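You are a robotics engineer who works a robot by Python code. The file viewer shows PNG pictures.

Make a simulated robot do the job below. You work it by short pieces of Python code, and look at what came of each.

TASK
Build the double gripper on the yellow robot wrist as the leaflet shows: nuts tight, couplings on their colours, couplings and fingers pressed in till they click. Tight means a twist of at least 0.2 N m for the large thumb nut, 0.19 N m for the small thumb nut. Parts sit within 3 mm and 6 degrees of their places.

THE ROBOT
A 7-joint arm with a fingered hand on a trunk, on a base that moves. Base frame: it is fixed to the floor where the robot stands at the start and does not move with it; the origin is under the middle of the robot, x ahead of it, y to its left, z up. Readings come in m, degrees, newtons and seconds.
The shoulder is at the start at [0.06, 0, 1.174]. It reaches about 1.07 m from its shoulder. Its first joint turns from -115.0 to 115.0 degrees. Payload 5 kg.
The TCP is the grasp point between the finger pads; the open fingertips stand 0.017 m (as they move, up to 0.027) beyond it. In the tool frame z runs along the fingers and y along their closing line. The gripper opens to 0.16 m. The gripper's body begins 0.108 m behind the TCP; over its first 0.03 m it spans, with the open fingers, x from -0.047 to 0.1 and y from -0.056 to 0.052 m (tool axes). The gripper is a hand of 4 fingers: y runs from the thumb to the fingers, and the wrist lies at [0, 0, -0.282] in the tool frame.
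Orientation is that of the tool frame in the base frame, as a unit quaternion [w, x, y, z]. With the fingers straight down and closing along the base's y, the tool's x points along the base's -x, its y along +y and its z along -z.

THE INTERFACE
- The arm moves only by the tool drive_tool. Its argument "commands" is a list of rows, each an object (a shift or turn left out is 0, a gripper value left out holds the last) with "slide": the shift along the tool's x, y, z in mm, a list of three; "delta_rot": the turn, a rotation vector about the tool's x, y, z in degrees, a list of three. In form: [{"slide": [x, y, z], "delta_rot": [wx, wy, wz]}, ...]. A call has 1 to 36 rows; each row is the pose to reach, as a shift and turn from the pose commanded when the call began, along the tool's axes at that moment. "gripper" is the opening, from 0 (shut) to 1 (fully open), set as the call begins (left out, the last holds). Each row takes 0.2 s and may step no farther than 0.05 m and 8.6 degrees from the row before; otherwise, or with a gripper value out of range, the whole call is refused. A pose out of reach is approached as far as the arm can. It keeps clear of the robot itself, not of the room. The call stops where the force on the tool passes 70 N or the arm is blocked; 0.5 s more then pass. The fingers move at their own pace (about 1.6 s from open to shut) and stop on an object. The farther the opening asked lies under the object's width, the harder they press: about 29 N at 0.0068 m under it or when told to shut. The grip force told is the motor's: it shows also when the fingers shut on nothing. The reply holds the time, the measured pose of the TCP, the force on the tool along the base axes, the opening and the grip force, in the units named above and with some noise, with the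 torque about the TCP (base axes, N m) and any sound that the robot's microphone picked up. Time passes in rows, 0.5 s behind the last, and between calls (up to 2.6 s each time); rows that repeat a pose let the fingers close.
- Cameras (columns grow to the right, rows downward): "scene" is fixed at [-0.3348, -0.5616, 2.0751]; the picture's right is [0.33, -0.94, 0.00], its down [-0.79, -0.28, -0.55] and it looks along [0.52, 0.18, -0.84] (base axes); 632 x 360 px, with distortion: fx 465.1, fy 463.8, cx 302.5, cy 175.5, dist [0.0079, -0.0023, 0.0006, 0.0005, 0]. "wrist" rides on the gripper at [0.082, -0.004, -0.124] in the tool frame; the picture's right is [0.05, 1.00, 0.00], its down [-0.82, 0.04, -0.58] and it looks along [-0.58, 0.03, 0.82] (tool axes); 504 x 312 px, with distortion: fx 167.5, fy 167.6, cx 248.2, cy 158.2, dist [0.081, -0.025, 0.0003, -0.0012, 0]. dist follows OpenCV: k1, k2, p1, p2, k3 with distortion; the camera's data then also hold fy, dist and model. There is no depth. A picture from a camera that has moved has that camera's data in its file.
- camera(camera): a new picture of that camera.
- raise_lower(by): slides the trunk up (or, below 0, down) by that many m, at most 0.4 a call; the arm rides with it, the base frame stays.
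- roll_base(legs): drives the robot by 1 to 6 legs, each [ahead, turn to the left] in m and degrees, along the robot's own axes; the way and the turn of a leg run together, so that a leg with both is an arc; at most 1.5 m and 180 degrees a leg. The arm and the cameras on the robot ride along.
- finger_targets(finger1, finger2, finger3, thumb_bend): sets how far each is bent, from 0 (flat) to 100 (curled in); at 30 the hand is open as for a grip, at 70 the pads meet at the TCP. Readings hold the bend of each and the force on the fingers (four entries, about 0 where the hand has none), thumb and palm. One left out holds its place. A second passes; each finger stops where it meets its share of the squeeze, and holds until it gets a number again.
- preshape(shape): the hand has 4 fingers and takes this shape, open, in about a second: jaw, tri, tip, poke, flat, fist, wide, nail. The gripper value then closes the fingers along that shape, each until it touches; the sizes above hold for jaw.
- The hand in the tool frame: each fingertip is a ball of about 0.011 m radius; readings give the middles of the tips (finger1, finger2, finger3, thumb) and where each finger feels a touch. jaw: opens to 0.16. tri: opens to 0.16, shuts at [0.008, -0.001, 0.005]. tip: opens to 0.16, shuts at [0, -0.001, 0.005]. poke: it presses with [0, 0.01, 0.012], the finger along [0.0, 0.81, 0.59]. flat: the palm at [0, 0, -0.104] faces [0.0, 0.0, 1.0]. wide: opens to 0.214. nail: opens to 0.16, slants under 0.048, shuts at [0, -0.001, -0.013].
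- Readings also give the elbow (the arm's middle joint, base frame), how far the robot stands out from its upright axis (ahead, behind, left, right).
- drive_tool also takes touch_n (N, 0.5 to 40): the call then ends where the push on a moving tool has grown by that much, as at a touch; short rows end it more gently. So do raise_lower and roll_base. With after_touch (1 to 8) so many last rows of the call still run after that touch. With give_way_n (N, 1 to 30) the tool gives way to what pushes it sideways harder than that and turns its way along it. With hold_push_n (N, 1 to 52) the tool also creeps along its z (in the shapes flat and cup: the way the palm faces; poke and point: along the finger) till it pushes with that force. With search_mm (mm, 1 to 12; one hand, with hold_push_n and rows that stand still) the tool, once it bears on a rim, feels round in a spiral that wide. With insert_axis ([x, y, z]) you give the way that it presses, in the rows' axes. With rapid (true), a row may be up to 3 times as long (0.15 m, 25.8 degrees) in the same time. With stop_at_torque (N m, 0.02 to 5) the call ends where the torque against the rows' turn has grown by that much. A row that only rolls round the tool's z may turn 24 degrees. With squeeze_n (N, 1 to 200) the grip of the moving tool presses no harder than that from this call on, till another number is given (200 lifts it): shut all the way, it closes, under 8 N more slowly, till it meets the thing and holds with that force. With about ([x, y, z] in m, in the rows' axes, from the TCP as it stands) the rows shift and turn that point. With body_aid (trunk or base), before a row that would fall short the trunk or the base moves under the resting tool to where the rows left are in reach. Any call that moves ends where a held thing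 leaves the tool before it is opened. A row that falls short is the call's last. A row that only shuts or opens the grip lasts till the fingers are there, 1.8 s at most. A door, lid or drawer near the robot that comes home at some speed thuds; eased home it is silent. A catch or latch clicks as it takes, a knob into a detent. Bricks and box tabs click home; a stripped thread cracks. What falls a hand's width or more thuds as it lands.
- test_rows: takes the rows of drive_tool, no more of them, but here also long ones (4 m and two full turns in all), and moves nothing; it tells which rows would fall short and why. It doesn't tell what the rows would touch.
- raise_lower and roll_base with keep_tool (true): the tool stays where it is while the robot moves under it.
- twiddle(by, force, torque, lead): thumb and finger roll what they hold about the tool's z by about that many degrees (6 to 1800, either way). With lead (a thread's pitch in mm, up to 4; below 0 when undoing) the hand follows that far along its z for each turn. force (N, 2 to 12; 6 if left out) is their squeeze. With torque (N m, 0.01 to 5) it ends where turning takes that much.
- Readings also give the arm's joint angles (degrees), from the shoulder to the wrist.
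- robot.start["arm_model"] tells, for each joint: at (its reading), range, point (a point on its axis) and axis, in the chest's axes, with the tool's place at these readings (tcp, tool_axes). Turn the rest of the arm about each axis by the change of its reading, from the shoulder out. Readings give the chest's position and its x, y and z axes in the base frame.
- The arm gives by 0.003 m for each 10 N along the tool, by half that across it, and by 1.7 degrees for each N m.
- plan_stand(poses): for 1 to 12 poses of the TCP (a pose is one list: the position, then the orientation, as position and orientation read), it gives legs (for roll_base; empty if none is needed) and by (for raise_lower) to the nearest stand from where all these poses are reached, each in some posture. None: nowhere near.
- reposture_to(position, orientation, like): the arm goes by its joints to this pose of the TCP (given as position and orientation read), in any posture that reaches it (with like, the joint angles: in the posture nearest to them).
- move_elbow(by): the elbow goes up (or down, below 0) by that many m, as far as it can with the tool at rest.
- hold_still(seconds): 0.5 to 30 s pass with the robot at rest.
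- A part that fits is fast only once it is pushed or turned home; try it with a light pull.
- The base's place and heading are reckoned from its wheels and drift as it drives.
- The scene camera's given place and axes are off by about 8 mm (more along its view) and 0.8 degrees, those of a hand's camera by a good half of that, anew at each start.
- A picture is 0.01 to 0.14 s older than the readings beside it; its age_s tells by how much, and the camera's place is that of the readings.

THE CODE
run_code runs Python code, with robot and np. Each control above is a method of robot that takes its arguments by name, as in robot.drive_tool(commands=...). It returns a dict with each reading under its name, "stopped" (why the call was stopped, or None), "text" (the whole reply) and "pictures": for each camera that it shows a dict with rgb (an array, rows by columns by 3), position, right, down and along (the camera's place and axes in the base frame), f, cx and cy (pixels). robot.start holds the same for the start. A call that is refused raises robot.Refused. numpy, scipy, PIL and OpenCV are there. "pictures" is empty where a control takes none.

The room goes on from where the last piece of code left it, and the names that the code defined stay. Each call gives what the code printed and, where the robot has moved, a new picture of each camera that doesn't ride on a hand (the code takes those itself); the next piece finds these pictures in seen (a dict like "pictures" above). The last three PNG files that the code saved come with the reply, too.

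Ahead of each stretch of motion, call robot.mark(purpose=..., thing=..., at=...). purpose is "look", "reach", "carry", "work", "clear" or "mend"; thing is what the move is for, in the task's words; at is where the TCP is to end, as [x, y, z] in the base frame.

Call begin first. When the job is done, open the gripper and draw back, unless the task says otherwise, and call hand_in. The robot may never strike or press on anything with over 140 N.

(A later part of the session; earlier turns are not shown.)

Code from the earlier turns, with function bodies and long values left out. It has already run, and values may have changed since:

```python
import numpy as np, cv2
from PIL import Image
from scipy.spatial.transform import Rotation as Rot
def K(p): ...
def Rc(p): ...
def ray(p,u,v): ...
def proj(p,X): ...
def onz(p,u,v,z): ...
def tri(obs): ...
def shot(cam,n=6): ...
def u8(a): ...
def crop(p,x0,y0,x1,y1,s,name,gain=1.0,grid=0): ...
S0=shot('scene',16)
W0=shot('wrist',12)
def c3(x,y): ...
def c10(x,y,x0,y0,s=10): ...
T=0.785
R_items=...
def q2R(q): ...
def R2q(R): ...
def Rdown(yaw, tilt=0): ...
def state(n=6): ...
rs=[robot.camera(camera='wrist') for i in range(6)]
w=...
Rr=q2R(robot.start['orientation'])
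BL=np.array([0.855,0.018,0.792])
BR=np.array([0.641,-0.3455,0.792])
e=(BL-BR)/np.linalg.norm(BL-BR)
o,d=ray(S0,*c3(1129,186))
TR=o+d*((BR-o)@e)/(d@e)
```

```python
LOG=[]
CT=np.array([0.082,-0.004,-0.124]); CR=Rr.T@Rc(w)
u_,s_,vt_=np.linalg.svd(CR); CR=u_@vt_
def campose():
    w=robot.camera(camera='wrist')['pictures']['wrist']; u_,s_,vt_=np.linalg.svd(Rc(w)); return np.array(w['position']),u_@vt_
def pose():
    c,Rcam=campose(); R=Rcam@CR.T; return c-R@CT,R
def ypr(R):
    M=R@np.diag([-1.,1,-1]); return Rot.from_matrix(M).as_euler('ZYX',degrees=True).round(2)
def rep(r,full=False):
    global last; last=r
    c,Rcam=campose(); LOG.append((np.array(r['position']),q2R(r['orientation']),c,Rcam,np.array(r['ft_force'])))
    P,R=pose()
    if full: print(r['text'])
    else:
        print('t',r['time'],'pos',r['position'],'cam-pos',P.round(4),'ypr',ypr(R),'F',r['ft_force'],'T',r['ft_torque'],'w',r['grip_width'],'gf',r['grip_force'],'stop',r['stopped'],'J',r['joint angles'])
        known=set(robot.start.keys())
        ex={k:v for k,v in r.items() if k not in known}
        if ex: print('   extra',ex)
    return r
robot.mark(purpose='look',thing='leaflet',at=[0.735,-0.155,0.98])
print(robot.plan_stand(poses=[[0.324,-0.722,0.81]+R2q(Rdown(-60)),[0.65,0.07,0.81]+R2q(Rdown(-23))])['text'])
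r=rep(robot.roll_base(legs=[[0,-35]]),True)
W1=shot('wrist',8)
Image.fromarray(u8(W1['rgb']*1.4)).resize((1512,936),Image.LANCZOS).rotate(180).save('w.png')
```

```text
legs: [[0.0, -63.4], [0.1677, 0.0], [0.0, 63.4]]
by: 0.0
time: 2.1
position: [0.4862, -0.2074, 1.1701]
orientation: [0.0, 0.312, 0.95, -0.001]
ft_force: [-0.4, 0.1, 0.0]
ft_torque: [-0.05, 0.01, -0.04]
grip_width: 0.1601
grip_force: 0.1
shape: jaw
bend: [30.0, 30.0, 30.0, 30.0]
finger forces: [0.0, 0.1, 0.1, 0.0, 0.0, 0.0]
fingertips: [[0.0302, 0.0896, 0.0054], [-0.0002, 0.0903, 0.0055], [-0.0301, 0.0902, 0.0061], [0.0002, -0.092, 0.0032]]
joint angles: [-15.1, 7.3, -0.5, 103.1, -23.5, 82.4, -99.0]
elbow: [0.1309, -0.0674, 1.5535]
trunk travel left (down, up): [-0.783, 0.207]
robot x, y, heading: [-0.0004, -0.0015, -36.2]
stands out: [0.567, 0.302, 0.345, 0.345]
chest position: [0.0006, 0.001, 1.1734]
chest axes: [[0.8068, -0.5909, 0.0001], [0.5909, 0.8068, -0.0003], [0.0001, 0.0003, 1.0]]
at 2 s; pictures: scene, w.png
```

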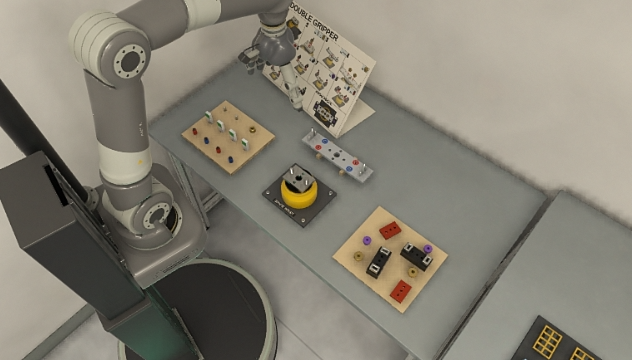

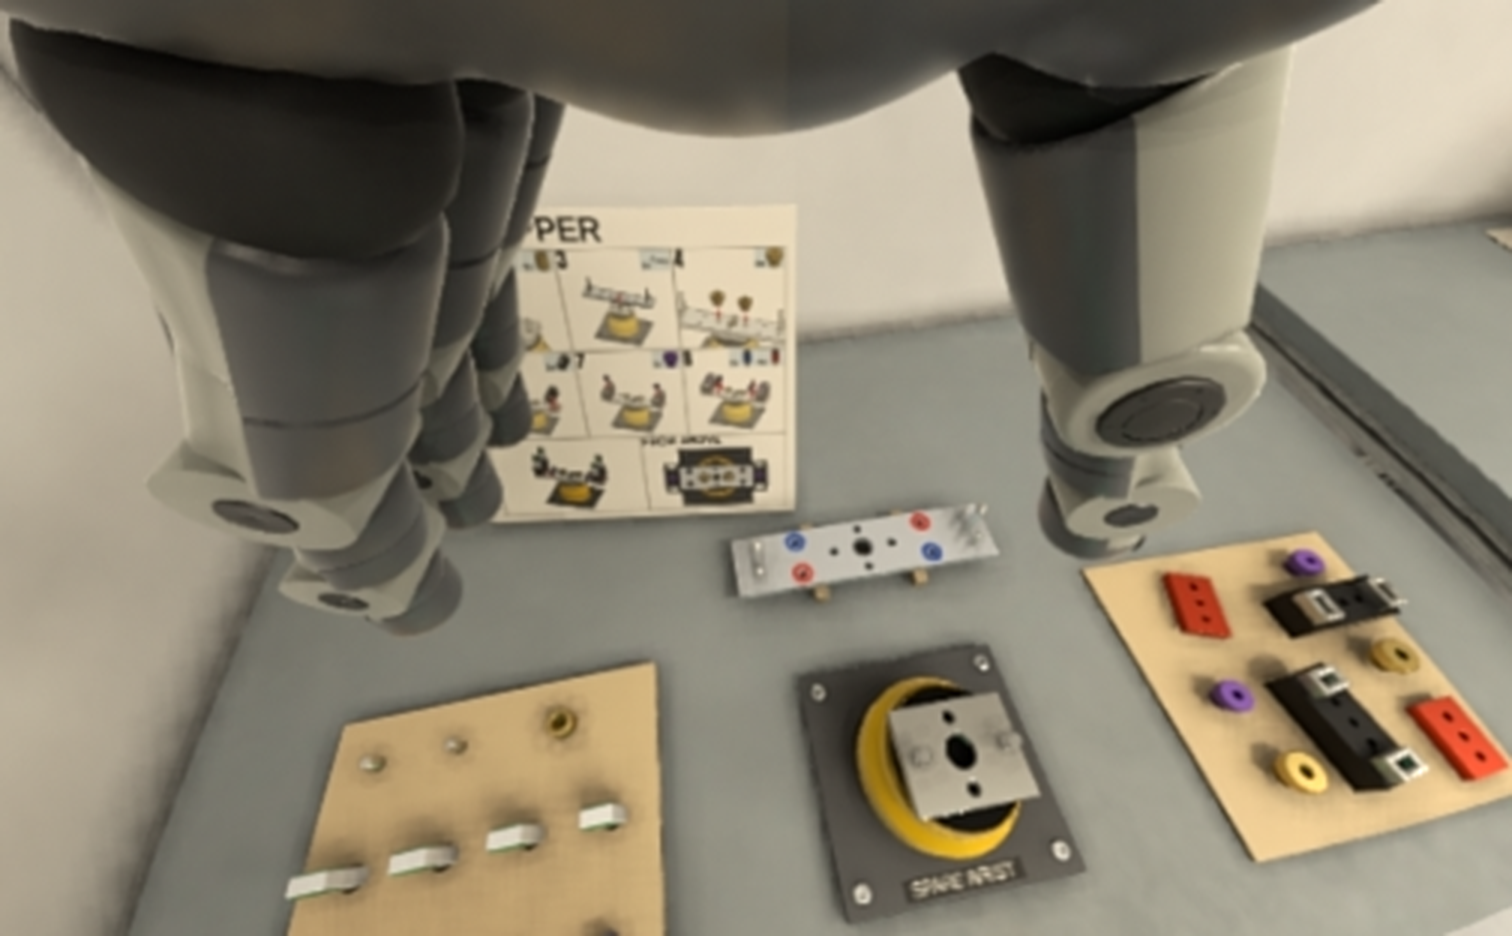

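```python
def plan(wps,v=0.04,w=7.5,P0=None,R0=None,blend=0.0,minrows=2):
    # smooth rows through waypoints [(P,R),...]; v m/row, w deg/row
    if P0 is None: P0,R0=pose()
    pts=[(np.array(P0,float),R0)]+[(np.array(p,float),R) for p,R in wps]
    Ps=[];Vs=[]
    acc=Rot.identity()
    dense=[]
    for (a,Ra),(b,Rb) in zip(pts[:-1],pts[1:]):
        rv=Rot.from_matrix(Ra.T@Rb).as_rotvec()
        n=max(np.linalg.norm(b-a)/v,np.degrees(np.linalg.norm(rv))/w,1e-3)
        m=max(int(n*20),2)
        for t in np.arange(m)/m: dense.append((a+(b-a)*t,Ra@Rot.from_rotvec(rv*t).as_matrix(),n/m))
    dense.append((pts[-1][0],pts[-1][1],0))
    D=np.array([d[0] for d in dense]); s=np.concatenate([[0],np.cumsum([d[2] for d in dense])[:-1]])
    if blend>0 and len(wps)>1:
        D2=D.copy()
        for i in range(len(D)):
            h=min(blend*20,i,len(D)-1-i); h=int(h)
            D2[i]=D[i-h:i+h+1].mean(0)
        D=D2
    L=s[-1]; N=max(int(np.ceil(L+2)),minrows)
    sp=np.ones(N)
    if N>=4: sp[0]=.45; sp[-1]=.3; sp[-2]=.7
    cs=np.cumsum(sp)/sp.sum()*L
    rows=[]
    for c in cs:
        i=min(np.searchsorted(s,c,side='right')-1,len(s)-2); t=np.clip((c-s[i])/max(s[i+1]-s[i],1e-9),0,1)
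        p=D[i]*(1-t)+D[i+1]*t
        Ri=dense[i][1]@Rot.from_rotvec(Rot.from_matrix(dense[i][1].T@dense[i+1][1]).as_rotvec()*t).as_matrix()
        rows.append({'slide':(R0.T@(p-P0)*1000).round(2).tolist(),'delta_rot':np.degrees(Rot.from_matrix(R0.T@Ri).as_rotvec()).round(3).tolist()})
    return rows
def go(wps,v=0.04,w=7.5,blend=0,full=False,hold=0,test=True,**kw):
    rows=plan(wps,v,w,blend=blend); rows+=[rows[-1]]*hold
    assert len(rows)<=36,len(rows)
    if test:
        t=robot.test_rows(commands=rows)
        if full: print('TEST',t['text'])
        global lasttest; lasttest=t
    return rep(robot.drive_tool(commands=rows,**kw),full)
def wview(name='w.png',n=8,gain=1.4):
    W=shot('wrist',n); W['P'],W['R']=pose()
    Image.fromarray(u8(W['rgb']*gain)).resize((1512,936),Image.LANCZOS).save(name); return W
Rl=Rdown(-30.5,30); nL=np.array([-0.756,0.445,0.48]); cam=np.array([0.81,-0.2,0.925])+0.245*nL+0.03*np.array([0.507,0.862,0])
Pl=cam-Rl@CT; print(Pl)
print(robot.test_rows(commands=plan([(Pl,Rl)]))['text'])
r=rep(robot.preshape(shape='tip'),True)
r=go([(Pl,Rl)],full=True)
W2=wview()
Image.fromarray(u8(W2['rgb']*1.4)).resize((2016,1248),Image.LANCZOS).rotate(180).save('w.png')
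```

```text
[ 0.75662897 -0.12917823  0.97621285]
every row is in reach
fingertips at the last pose, as now bent (base frame): [[0.782, -0.039, 0.955], [0.805, -0.052, 0.97], [0.827, -0.065, 0.985], [0.711, -0.208, 0.972]]
time: 3.0
position: [0.4865, -0.2072, 1.1701]
orientation: [0.0, 0.311, 0.95, -0.001]
ft_force: [0.3, 0.2, -0.4]
ft_torque: [0.01, 0.0, 0.0]
grip_width: 0.1601
grip_force: 0.0
shape: tip
bend: [1.0, 30.0, 1.0, 27.0]
finger forces: [0.0, 0.0, 0.1, 0.0, 0.0, 0.1]
fingertips: [[0.0295, 0.1243, -0.0144], [-0.0002, 0.0903, 0.0055], [-0.0298, 0.1241, -0.0144], [0.0007, -0.0935, 0.0036]]
joint angles: [-15.1, 7.3, -0.5, 103.1, -23.6, 82.4, -99.1]
elbow: [0.1294, -0.068, 1.5523]
trunk travel left (down, up): [-0.783, 0.207]
robot x, y, heading: [-0.0004, -0.0015, -36.1]
stands out: [0.567, 0.302, 0.345, 0.345]
chest position: [0.0006, 0.0007, 1.1734]
chest axes: [[0.8075, -0.5898, -0.0001], [0.5898, 0.8075, -0.0001], [0.0001, 0.0, 1.0]]
TEST every row is in reach
fingertips at the last pose, as now bent (base frame): [[0.791, -0.005, 0.972], [0.805, -0.053, 0.97], [0.836, -0.032, 1.002], [0.71, -0.209, 0.972]]
time: 5.7
position: [0.7554, -0.1278, 0.9751]
orientation: [0.248, 0.257, 0.932, -0.068]
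ft_force: [-0.1, 0.1, -0.1]
ft_torque: [-0.01, 0.01, -0.01]
grip_width: 0.1601
grip_force: 0.0
shape: tip
bend: [2.0, 30.0, 2.0, 30.0]
finger forces: [0.0, 0.1, 0.0, 0.1, 0.0, 0.1]
fingertips: [[0.0307, 0.1228, -0.0124], [-0.0002, 0.0903, 0.0055], [-0.03, 0.1233, -0.0123], [0.0007, -0.0935, 0.0036]]
joint angles: [-39.2, 38.1, -6.9, 94.4, -32.3, 27.0, -46.2]
elbow: [0.318, -0.0262, 1.4551]
joints allow a turn about the tool's z of: [300.0, -140.0]
trunk travel left (down, up): [-0.783, 0.207]
robot x, y, heading: [-0.0004, -0.0015, -36.2]
stands out: [0.714, 0.302, 0.482, 0.345]
chest position: [0.0007, 0.0008, 1.1734]
chest axes: [[0.8075, -0.5899, -0.0001], [0.5899, 0.8075, -0.0001], [0.0001, 0.0001, 1.0]]
at 6 s; pictures: scene
```

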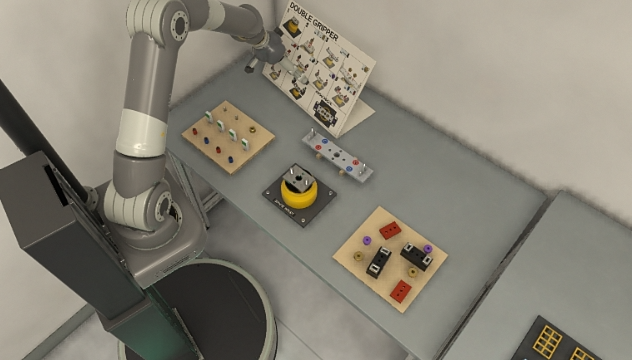

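```python
import os; print(os.listdir('.'))
W2=shot('wrist',24); W2['P'],W2['R']=pose()
Image.fromarray(u8(W2['rgb']*1.4)).resize((2016,1248),Image.LANCZOS).rotate(180).save('leaf2.png')
```

```text
['now.json', '.link', 's0.png', 'leaf.png', '.new', '.mark', 'c2.png', 'w.png', '.shown', 'printed.txt', 'c1.png', 'c3.png', 'w0.png', 'pics']
at 6 s; pictures: none, as the robot has not moved
```

View /workdir/runs/start0/leaf2.png

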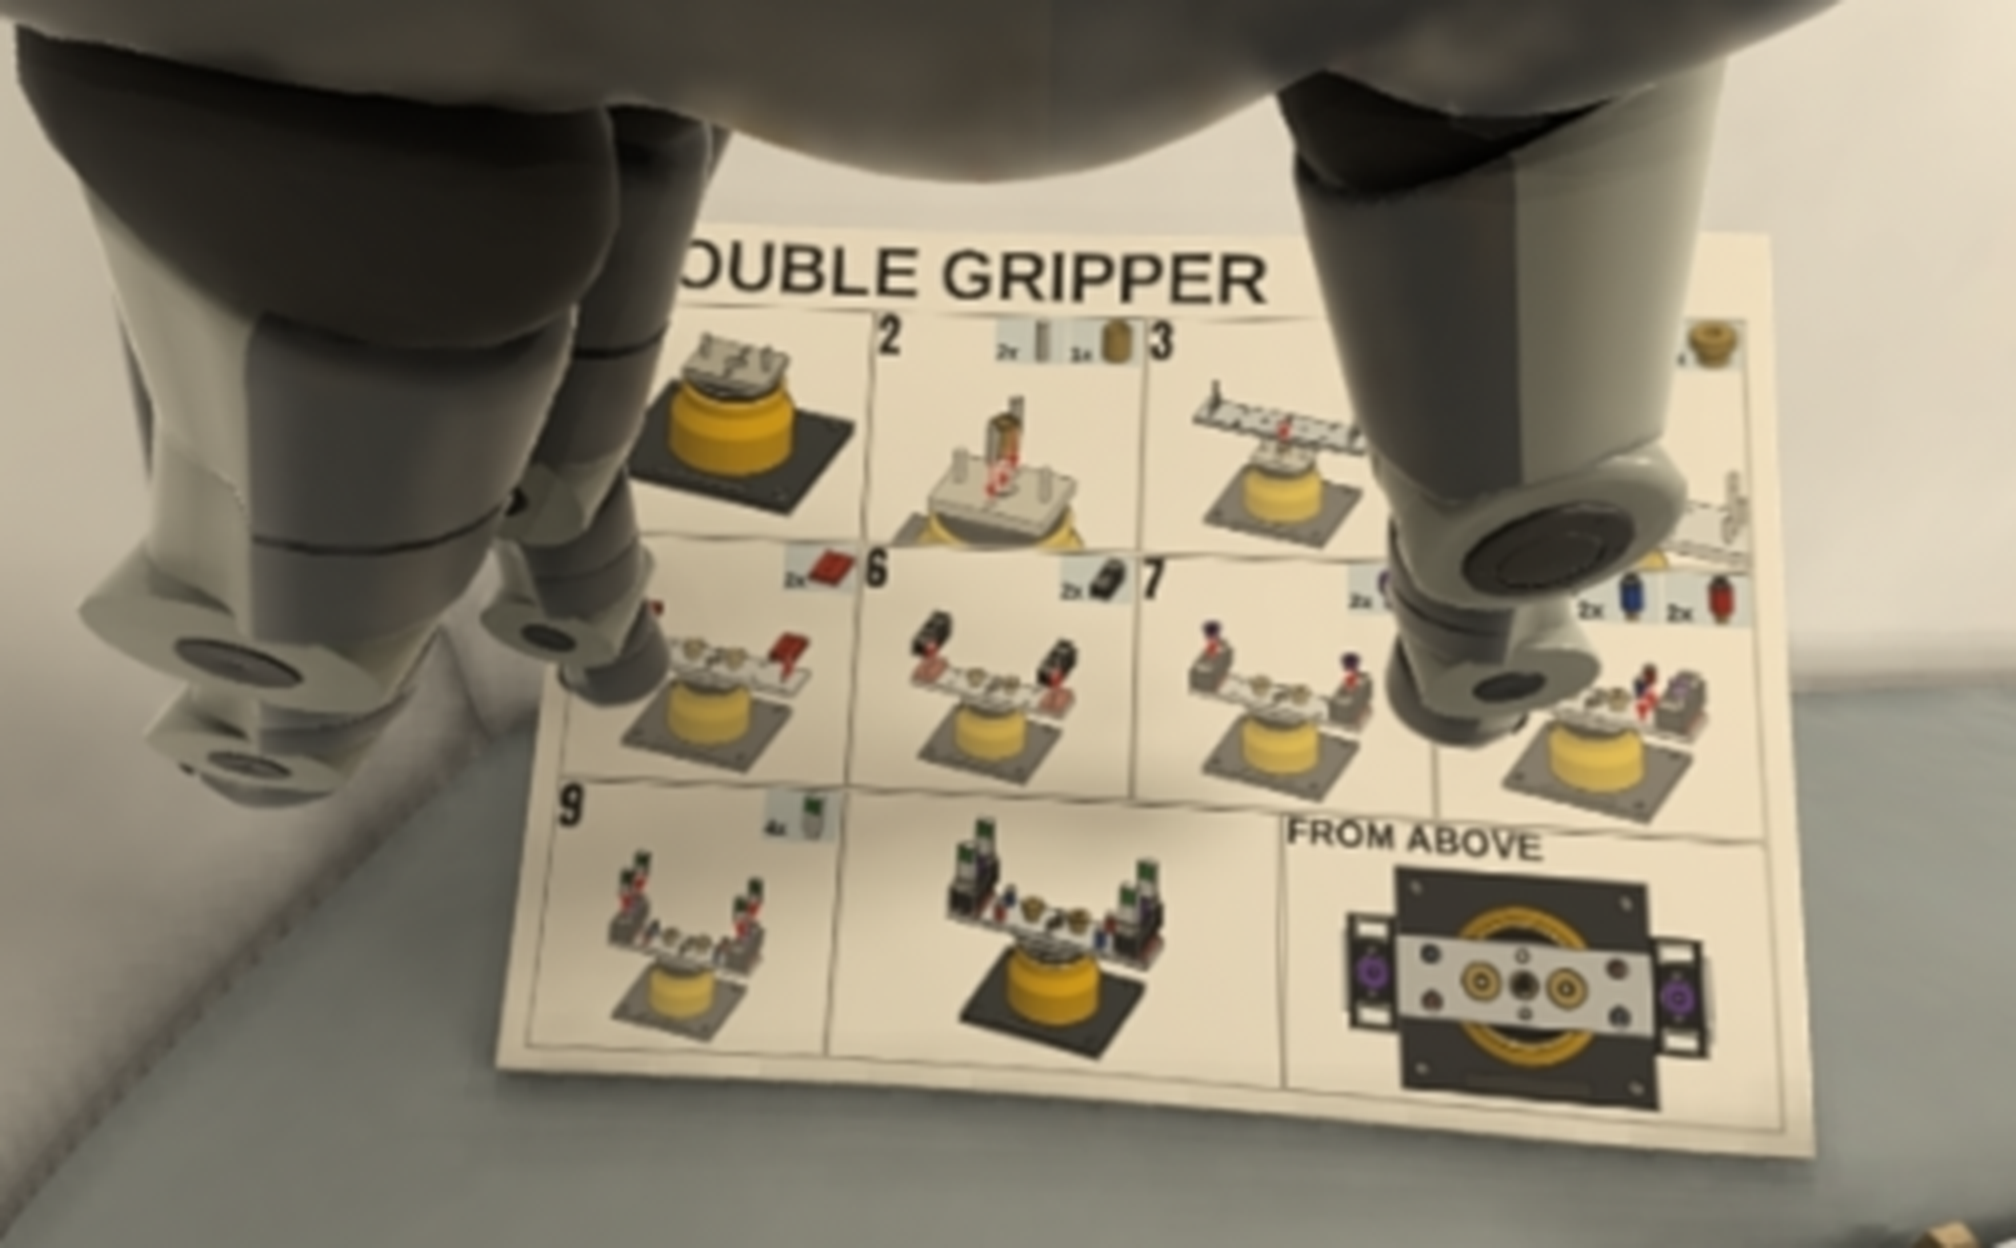

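```python
L=dict(W2); L['rgb']=W2['rgb'][::-1,::-1].copy()
def sharp(p,a=1.0,s=1.0):
    q=dict(p); b=cv2.GaussianBlur(p['rgb'],(0,0),s); q['rgb']=p['rgb']+a*(p['rgb']-b); return q
Ls=sharp(L,1.2,1.0)
crop(Ls,140,192,305,270,10,'l1.png',1.7)
crop(Ls,215,75,345,142,12,'l2.png',1.5)
crop(Ls,325,135,445,282,9,'l3.png',1.5)
```

```text
at 6 s; pictures: l1.png, l2.png, l3.png
```

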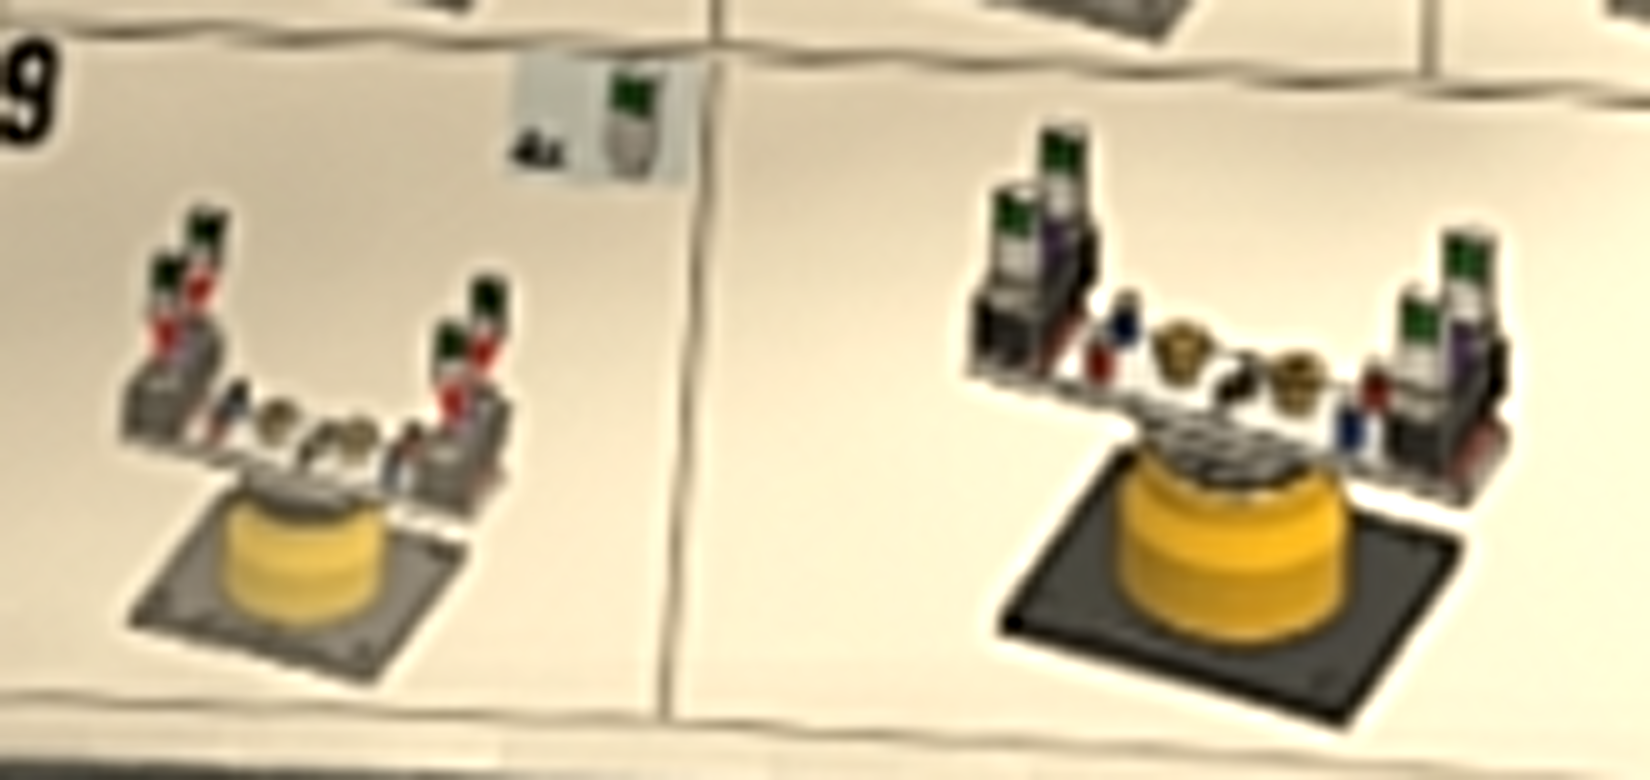

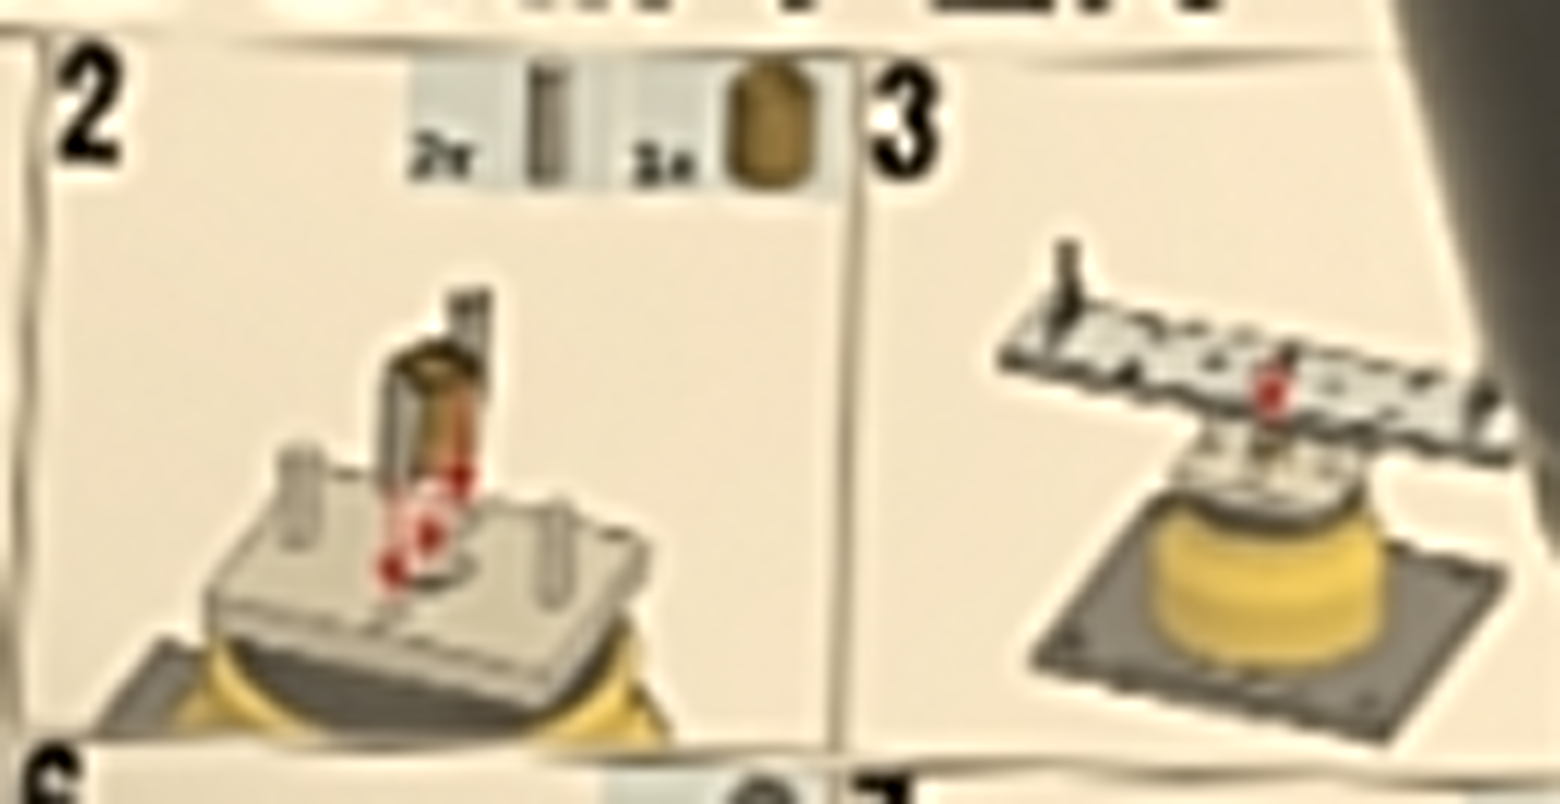

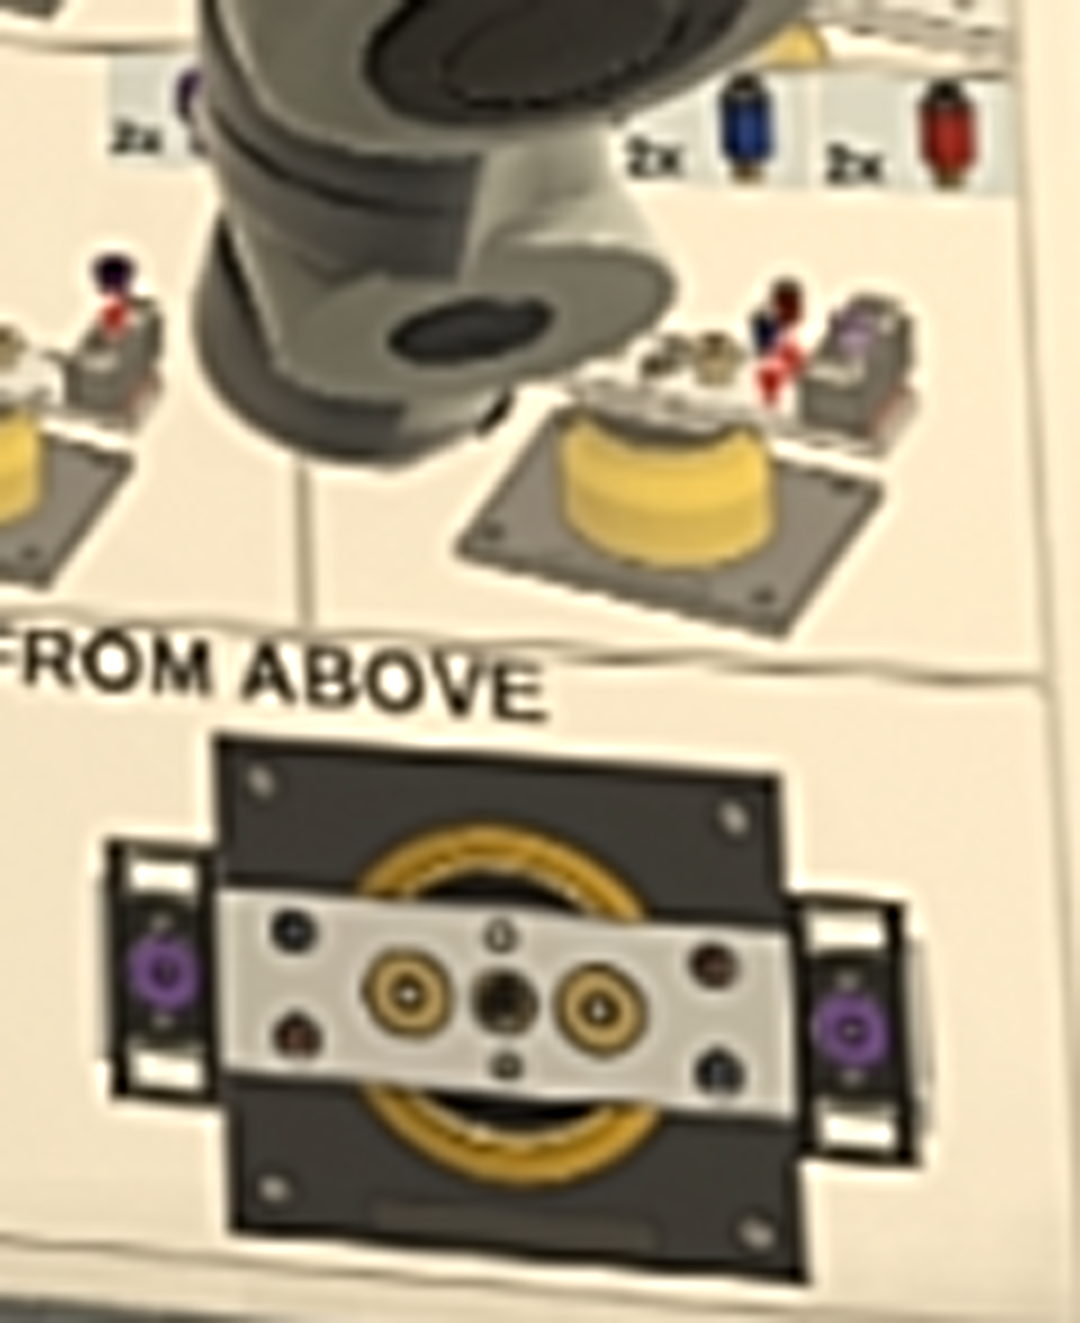

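```python
def r3(x,y): return c3(1511-x,935-y)
for k,(a,b) in {'sleeve':((757,386),(561,720)),'pinR':((709,350),(455,745)),'pinL':((673,323),(372,763)),'hole':((896,534),(961,750)),'platehole':((1011,464),(863,546))}.items():
    print(k,tri([(S0,*c3(*a)),(W1,*r3(*b))]))
YAW=-22.7
robot.mark(purpose='reach',thing='brass sleeve',at=[0.572,-0.061,0.82])
r=go([(np.array([0.572,-0.061,0.90]),Rdown(YAW))],gripper=0.25,full=True)
W3=wview('w3.png')
```

```text
sleeve (array([ 0.57597382, -0.05724698,  0.80233951]), [0.000783201810174763, 0.0007832018101747349])
pinR (array([0.60852508, 0.01981974, 0.80099264]), [0.0007516147386123478, 0.0007516147386123363])
pinL (array([0.63241149, 0.07703458, 0.80227284]), [0.0005157066081927067, 0.0005157066081927129])
hole (array([ 0.380156  , -0.29878901,  0.8934493 ]), [0.00023528192519254356, 0.00023528192519242064])
platehole (array([ 0.55171042, -0.37200331,  0.82275566]), [0.00022411695241446178, 0.0002241169524147318])
TEST every row is in reach
fingertips at the last pose, as now bent (base frame): [[0.593, 0.066, 0.913], [0.608, 0.024, 0.894], [0.648, 0.043, 0.913], [0.537, -0.145, 0.896]]
time: 7.7
position: [0.5731, -0.059, 0.9]
orientation: [0.001, 0.196, 0.981, -0.001]
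ft_force: [-0.2, 0.2, 0.4]
ft_torque: [0.0, 0.0, -0.01]
grip_width: 0.0521
grip_force: 0.2
shape: tip
bend: [2.0, 60.0, 2.0, 54.0]
finger forces: [0.0, 0.0, 0.0, 0.1, 0.1, 0.1]
fingertips: [[0.0307, 0.1228, -0.0124], [0.0, 0.0311, 0.0058], [-0.03, 0.1233, -0.0123], [-0.0003, -0.0443, 0.0045]]
joint angles: [-25.0, 35.2, 10.6, 107.7, -21.6, 44.1, -73.2]
elbow: [0.303, -0.0748, 1.4677]
joints allow a turn about the tool's z of: [340.0, -120.0]
trunk travel left (down, up): [-0.783, 0.207]
robot x, y, heading: [-0.0004, -0.0015, -36.2]
stands out: [0.56, 0.302, 0.434, 0.345]
chest position: [0.0007, 0.001, 1.1734]
chest axes: [[0.8075, -0.5899, 0.0], [0.5899, 0.8075, -0.0003], [0.0002, 0.0002, 1.0]]
at 8 s; pictures: scene, w3.png
```

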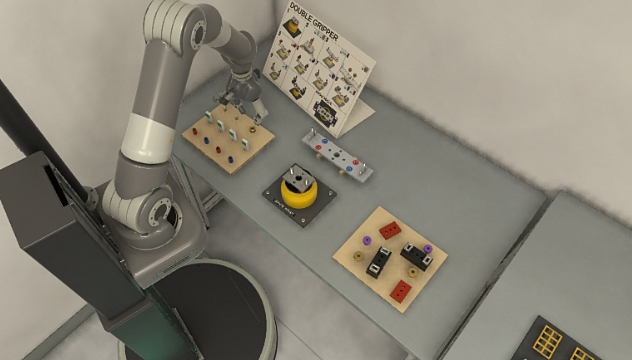

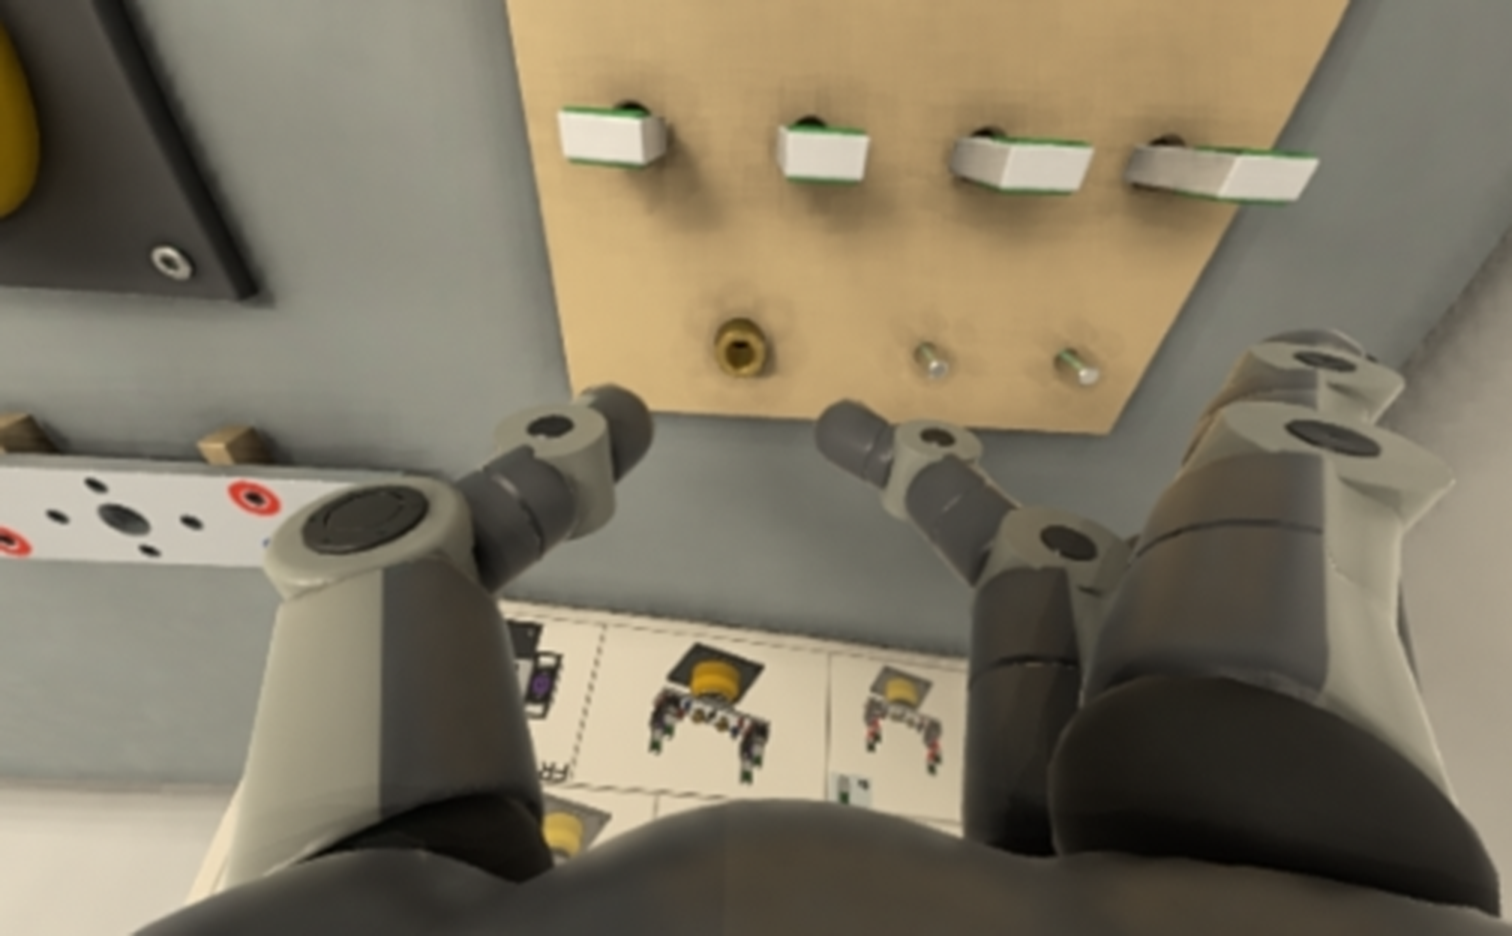

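```python
for P_,R_,c_,Rc_,F_ in LOG: print((R_.T@(c_-P_)).round(4), np.degrees(Rot.from_matrix(CR.T@R_.T@Rc_).as_rotvec()).round(2))
print(pose()[0])
def blob(p,u,v,r=4,sign=-1,ch=None,it=3):
    im=p['rgb'].astype(np.float32); g=im.mean(2) if ch is None else im@np.array(ch,np.float32)
    s=8
    for i in range(it):
        xs=u+np.arange(-r*s,r*s+1)/s; ys=v+np.arange(-r*s,r*s+1)/s; X,Y=np.meshgrid(xs,ys)
        G=sign*cv2.remap(g,X.astype(np.float32),Y.astype(np.float32),cv2.INTER_CUBIC,borderMode=cv2.BORDER_REPLICATE)
        d=np.hypot(X-u,Y-v); m=d<=r; bg=np.median(G[(d>r*.8)&m]); pk=G[d<r*.6].max()
        Wt=np.clip((G-bg)/(pk-bg)-.35,0,.4)*m
        u=(Wt*X).sum()/Wt.sum(); v=(Wt*Y).sum()/Wt.sum()
    return u,v
W1['P'],W1['R']=LOG[0][2]-LOG[0][3]@CR.T@CT,LOG[0][3]@CR.T
crop(W3,220,85,385,150,10,'a.png',1.5,10)
crop(W1,270,35,410,100,12,'b.png',1.5,10)
crop(W1,130,0,270,150,9,'c.png',1.5,10)
```

```text
[ 0.0808 -0.007  -0.1249] [-0.15  0.29 -0.06]
[ 0.0809 -0.0069 -0.1249] [-0.15  0.26 -0.06]
[ 0.0813 -0.0065 -0.124 ] [-0.13  0.15 -0.13]
[ 0.0804 -0.004  -0.1252] [-0.12  0.03 -0.05]
[ 0.57475632 -0.05973796  0.90113209]
at 8 s; pictures: a.png, b.png, c.png
```

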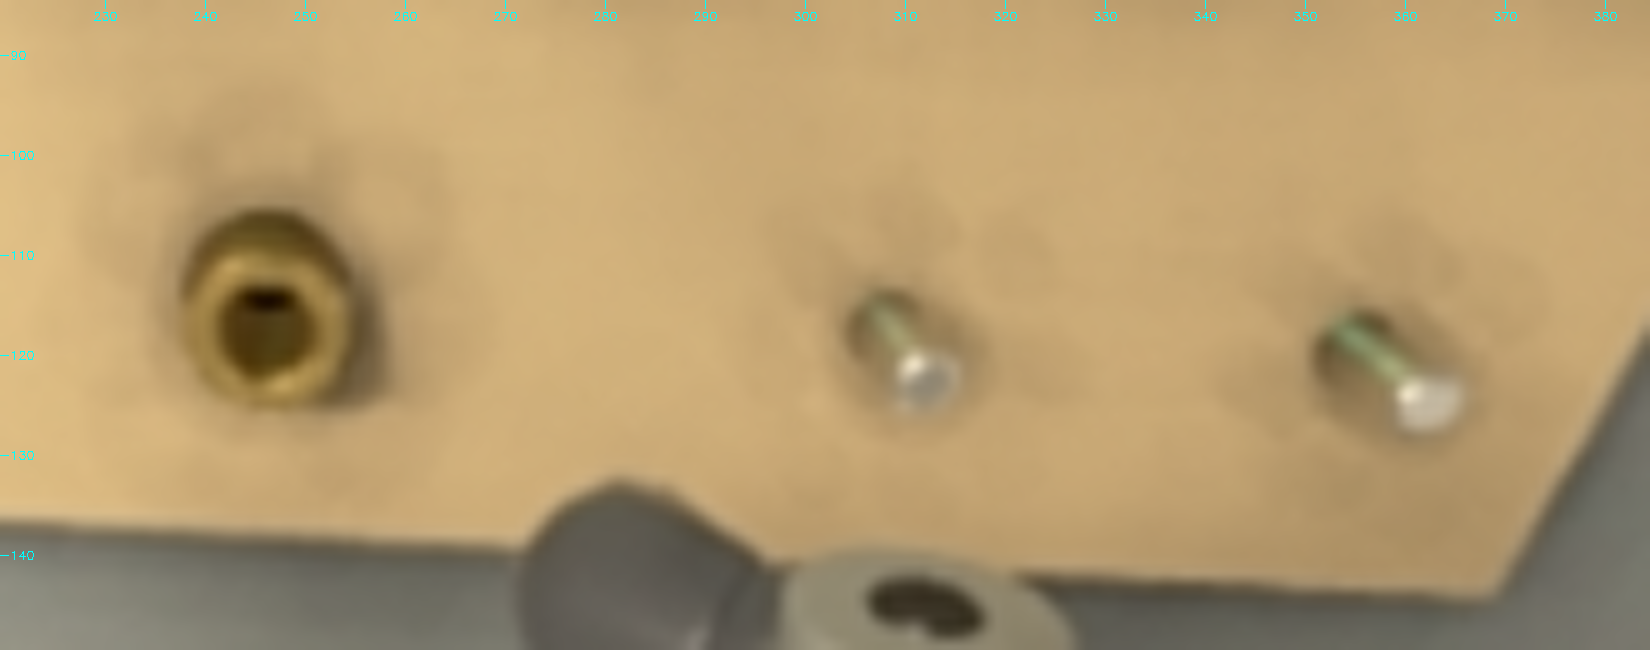

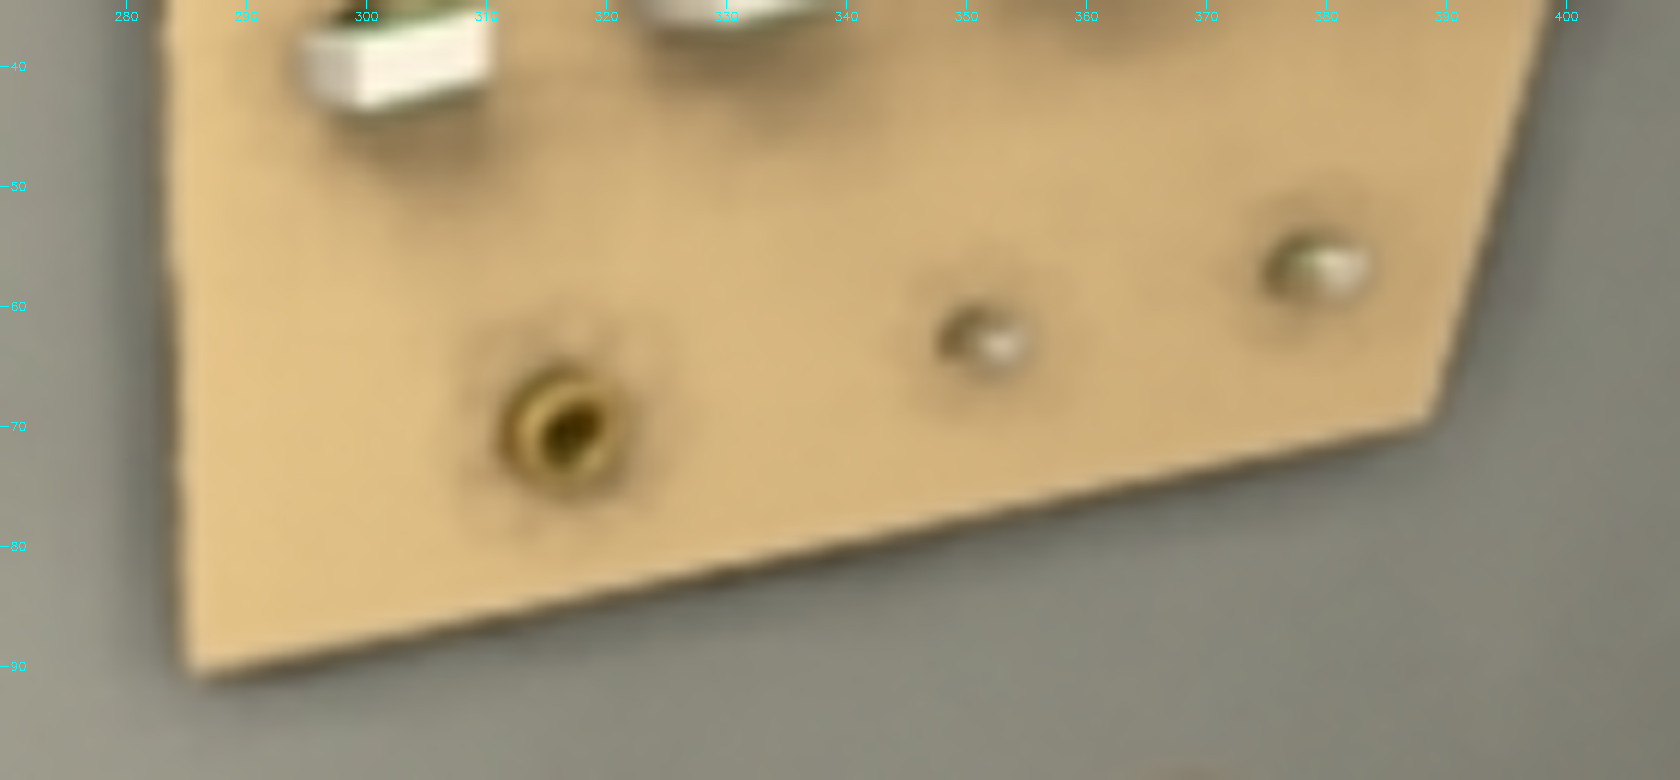

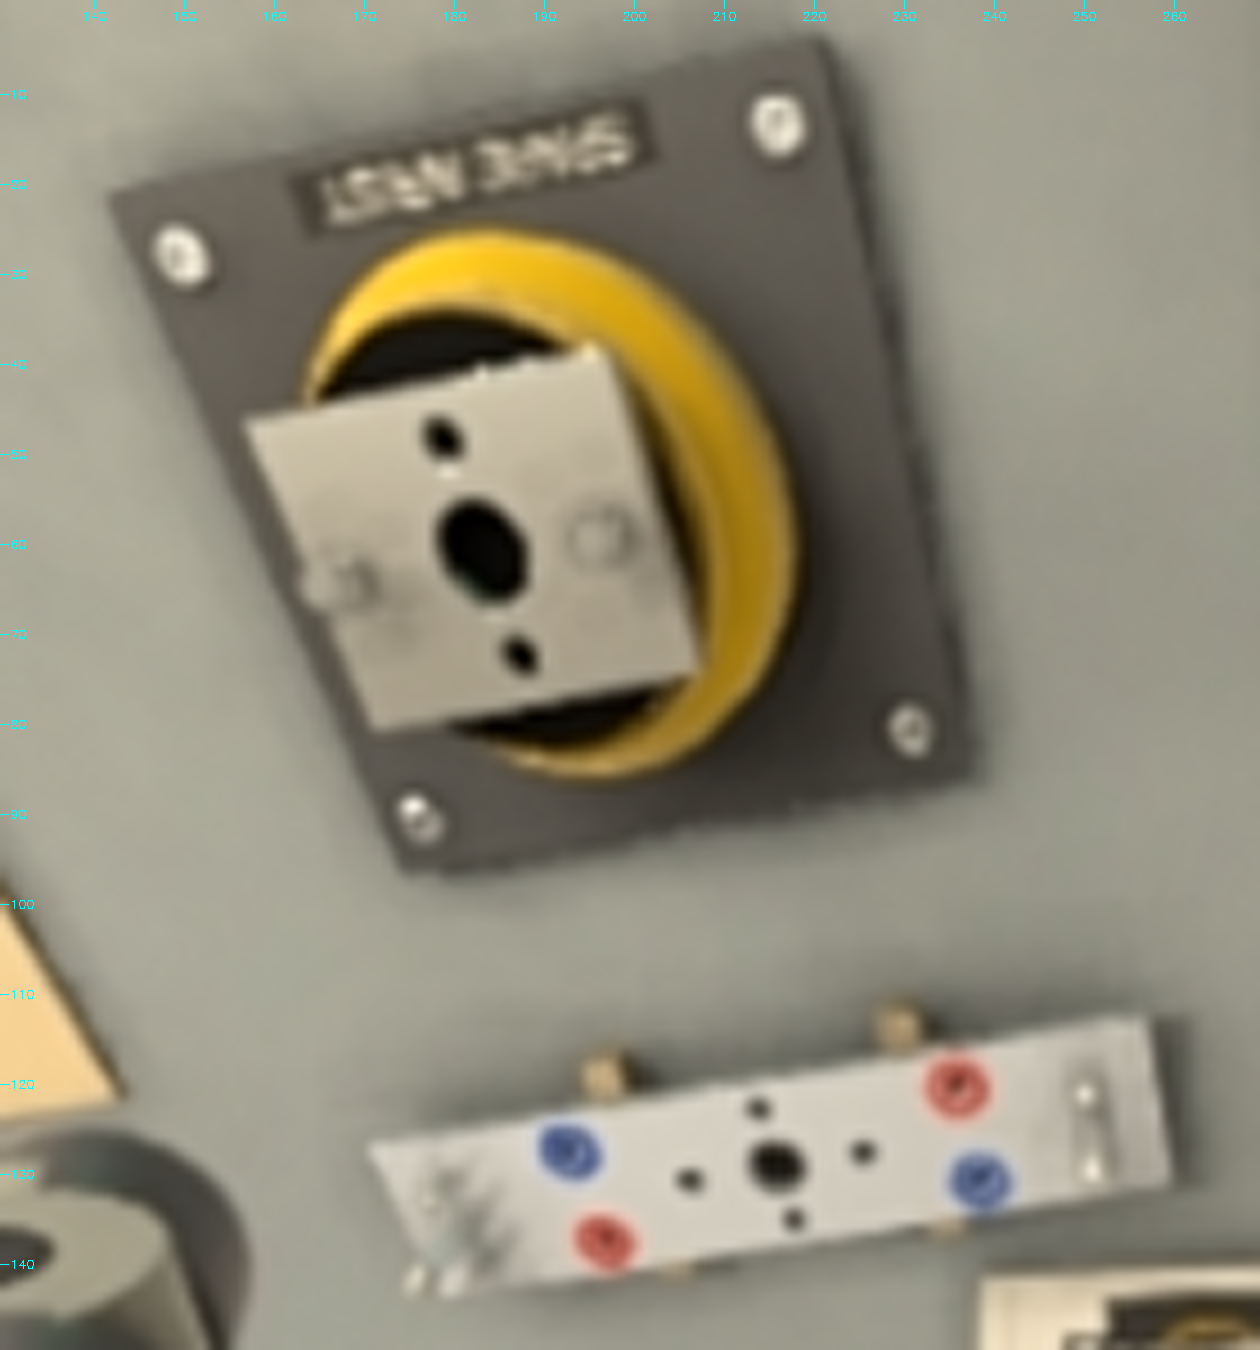

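```python
def c12(x,y): return c10(x,y,270,35,12)
def c9(x,y): return c10(x,y,130,0,9)
def a10(x,y): return c10(x,y,220,85,10)
F={}
F['sleeve_top']=[(W3,*a10(267,328)),(W1,*c12(570,431))]
F['pinR_top']=[(W3,*a10(926,378)),(W1,*c12(1002,342))]
F['pinL_top']=[(W3,*a10(1428,404)),(W1,*c12(1340,270))]
F['pinR_foot']=[(W3,*a10(884,326)),(W1,*c12(975,338))]
F['pinL_foot']=[(W3,*a10(1353,351)),(W1,*c12(1303,269))]
F['trayFL']=[(W3,*a10(1495,598)),(W1,*c12(1432,422))]
for k,(a,b,r) in {'ph_c':((124,519),(777,1166),9),'ph_n':((96,485),(758,1109),5),'ph_f':((150,551),(794,1220),5),'ph_l':((191,522),(863,1152),5),'ph_r':((58,517),(690,1180),5)}.items():
    F[k]=[(W3,*blob(W3,*c3(*a),r*1.3)),(W1,*blob(W1,*c9(*b),r*.6))]
F['screwBL']=[(W3,*c3(171,262)),(W1,*c9(910,729))]
F['redL']=[(W3,*c3(254,497)),(W1,*c9(957,1088))]
for k,o in F.items():
    X,e=tri(o); print(k,X.round(4),np.round(e,4))
r0=robot.test_rows(commands=[{'slide':[0,0,0]}]); print(r0)
tips=np.array([[0,0.0255,0.006],[0,-0.036,0.0045]])
```

```text
sleeve_top [ 0.5689 -0.061   0.8271] [0.0014 0.0014]
pinR_top [0.5967 0.01   0.839 ] [0.0014 0.0014]
pinL_top [0.6148 0.0587 0.8484] [0.0005 0.0005]
pinR_foot [0.5982 0.0109 0.8226] [0.0001 0.0001]
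pinL_foot [0.6221 0.065  0.8219] [0.0006 0.0006]
trayFL [0.6645 0.0811 0.8238] [0.0002 0.0002]
ph_c [ 0.5515 -0.3693  0.8271] [0.0012 0.0012]
ph_n [ 0.5327 -0.3612  0.8272] [0.0013 0.0013]
ph_f [ 0.5701 -0.3775  0.827 ] [0.0008 0.0008]
ph_l [ 0.5635 -0.342   0.827 ] [0.0011 0.0011]
ph_r [ 0.5398 -0.3973  0.827 ] [0.0012 0.0012]
screwBL [ 0.4707 -0.254   0.8126] [0.0014 0.0014]
redL [ 0.562  -0.3024  0.8268] [0.0008 0.0008]
{'stopped': None, 'text': 'every row is in reach\nfingertips at the last pose, as now bent (base frame): [[0.593, 0.066, 0.913], [0.584, -0.033, 0.894], [0.648, 0.043, 0.913], [0.558, -0.094, 0.896]]', 'every row is in reach': '', 'fingertips at the last pose, as now bent (base frame)': [[0.593, 0.066, 0.913], [0.584, -0.033, 0.894], [0.648, 0.043, 0.913], [0.558, -0.094, 0.896]], 'pictures': {}}
at 8 s; pictures: scene
```

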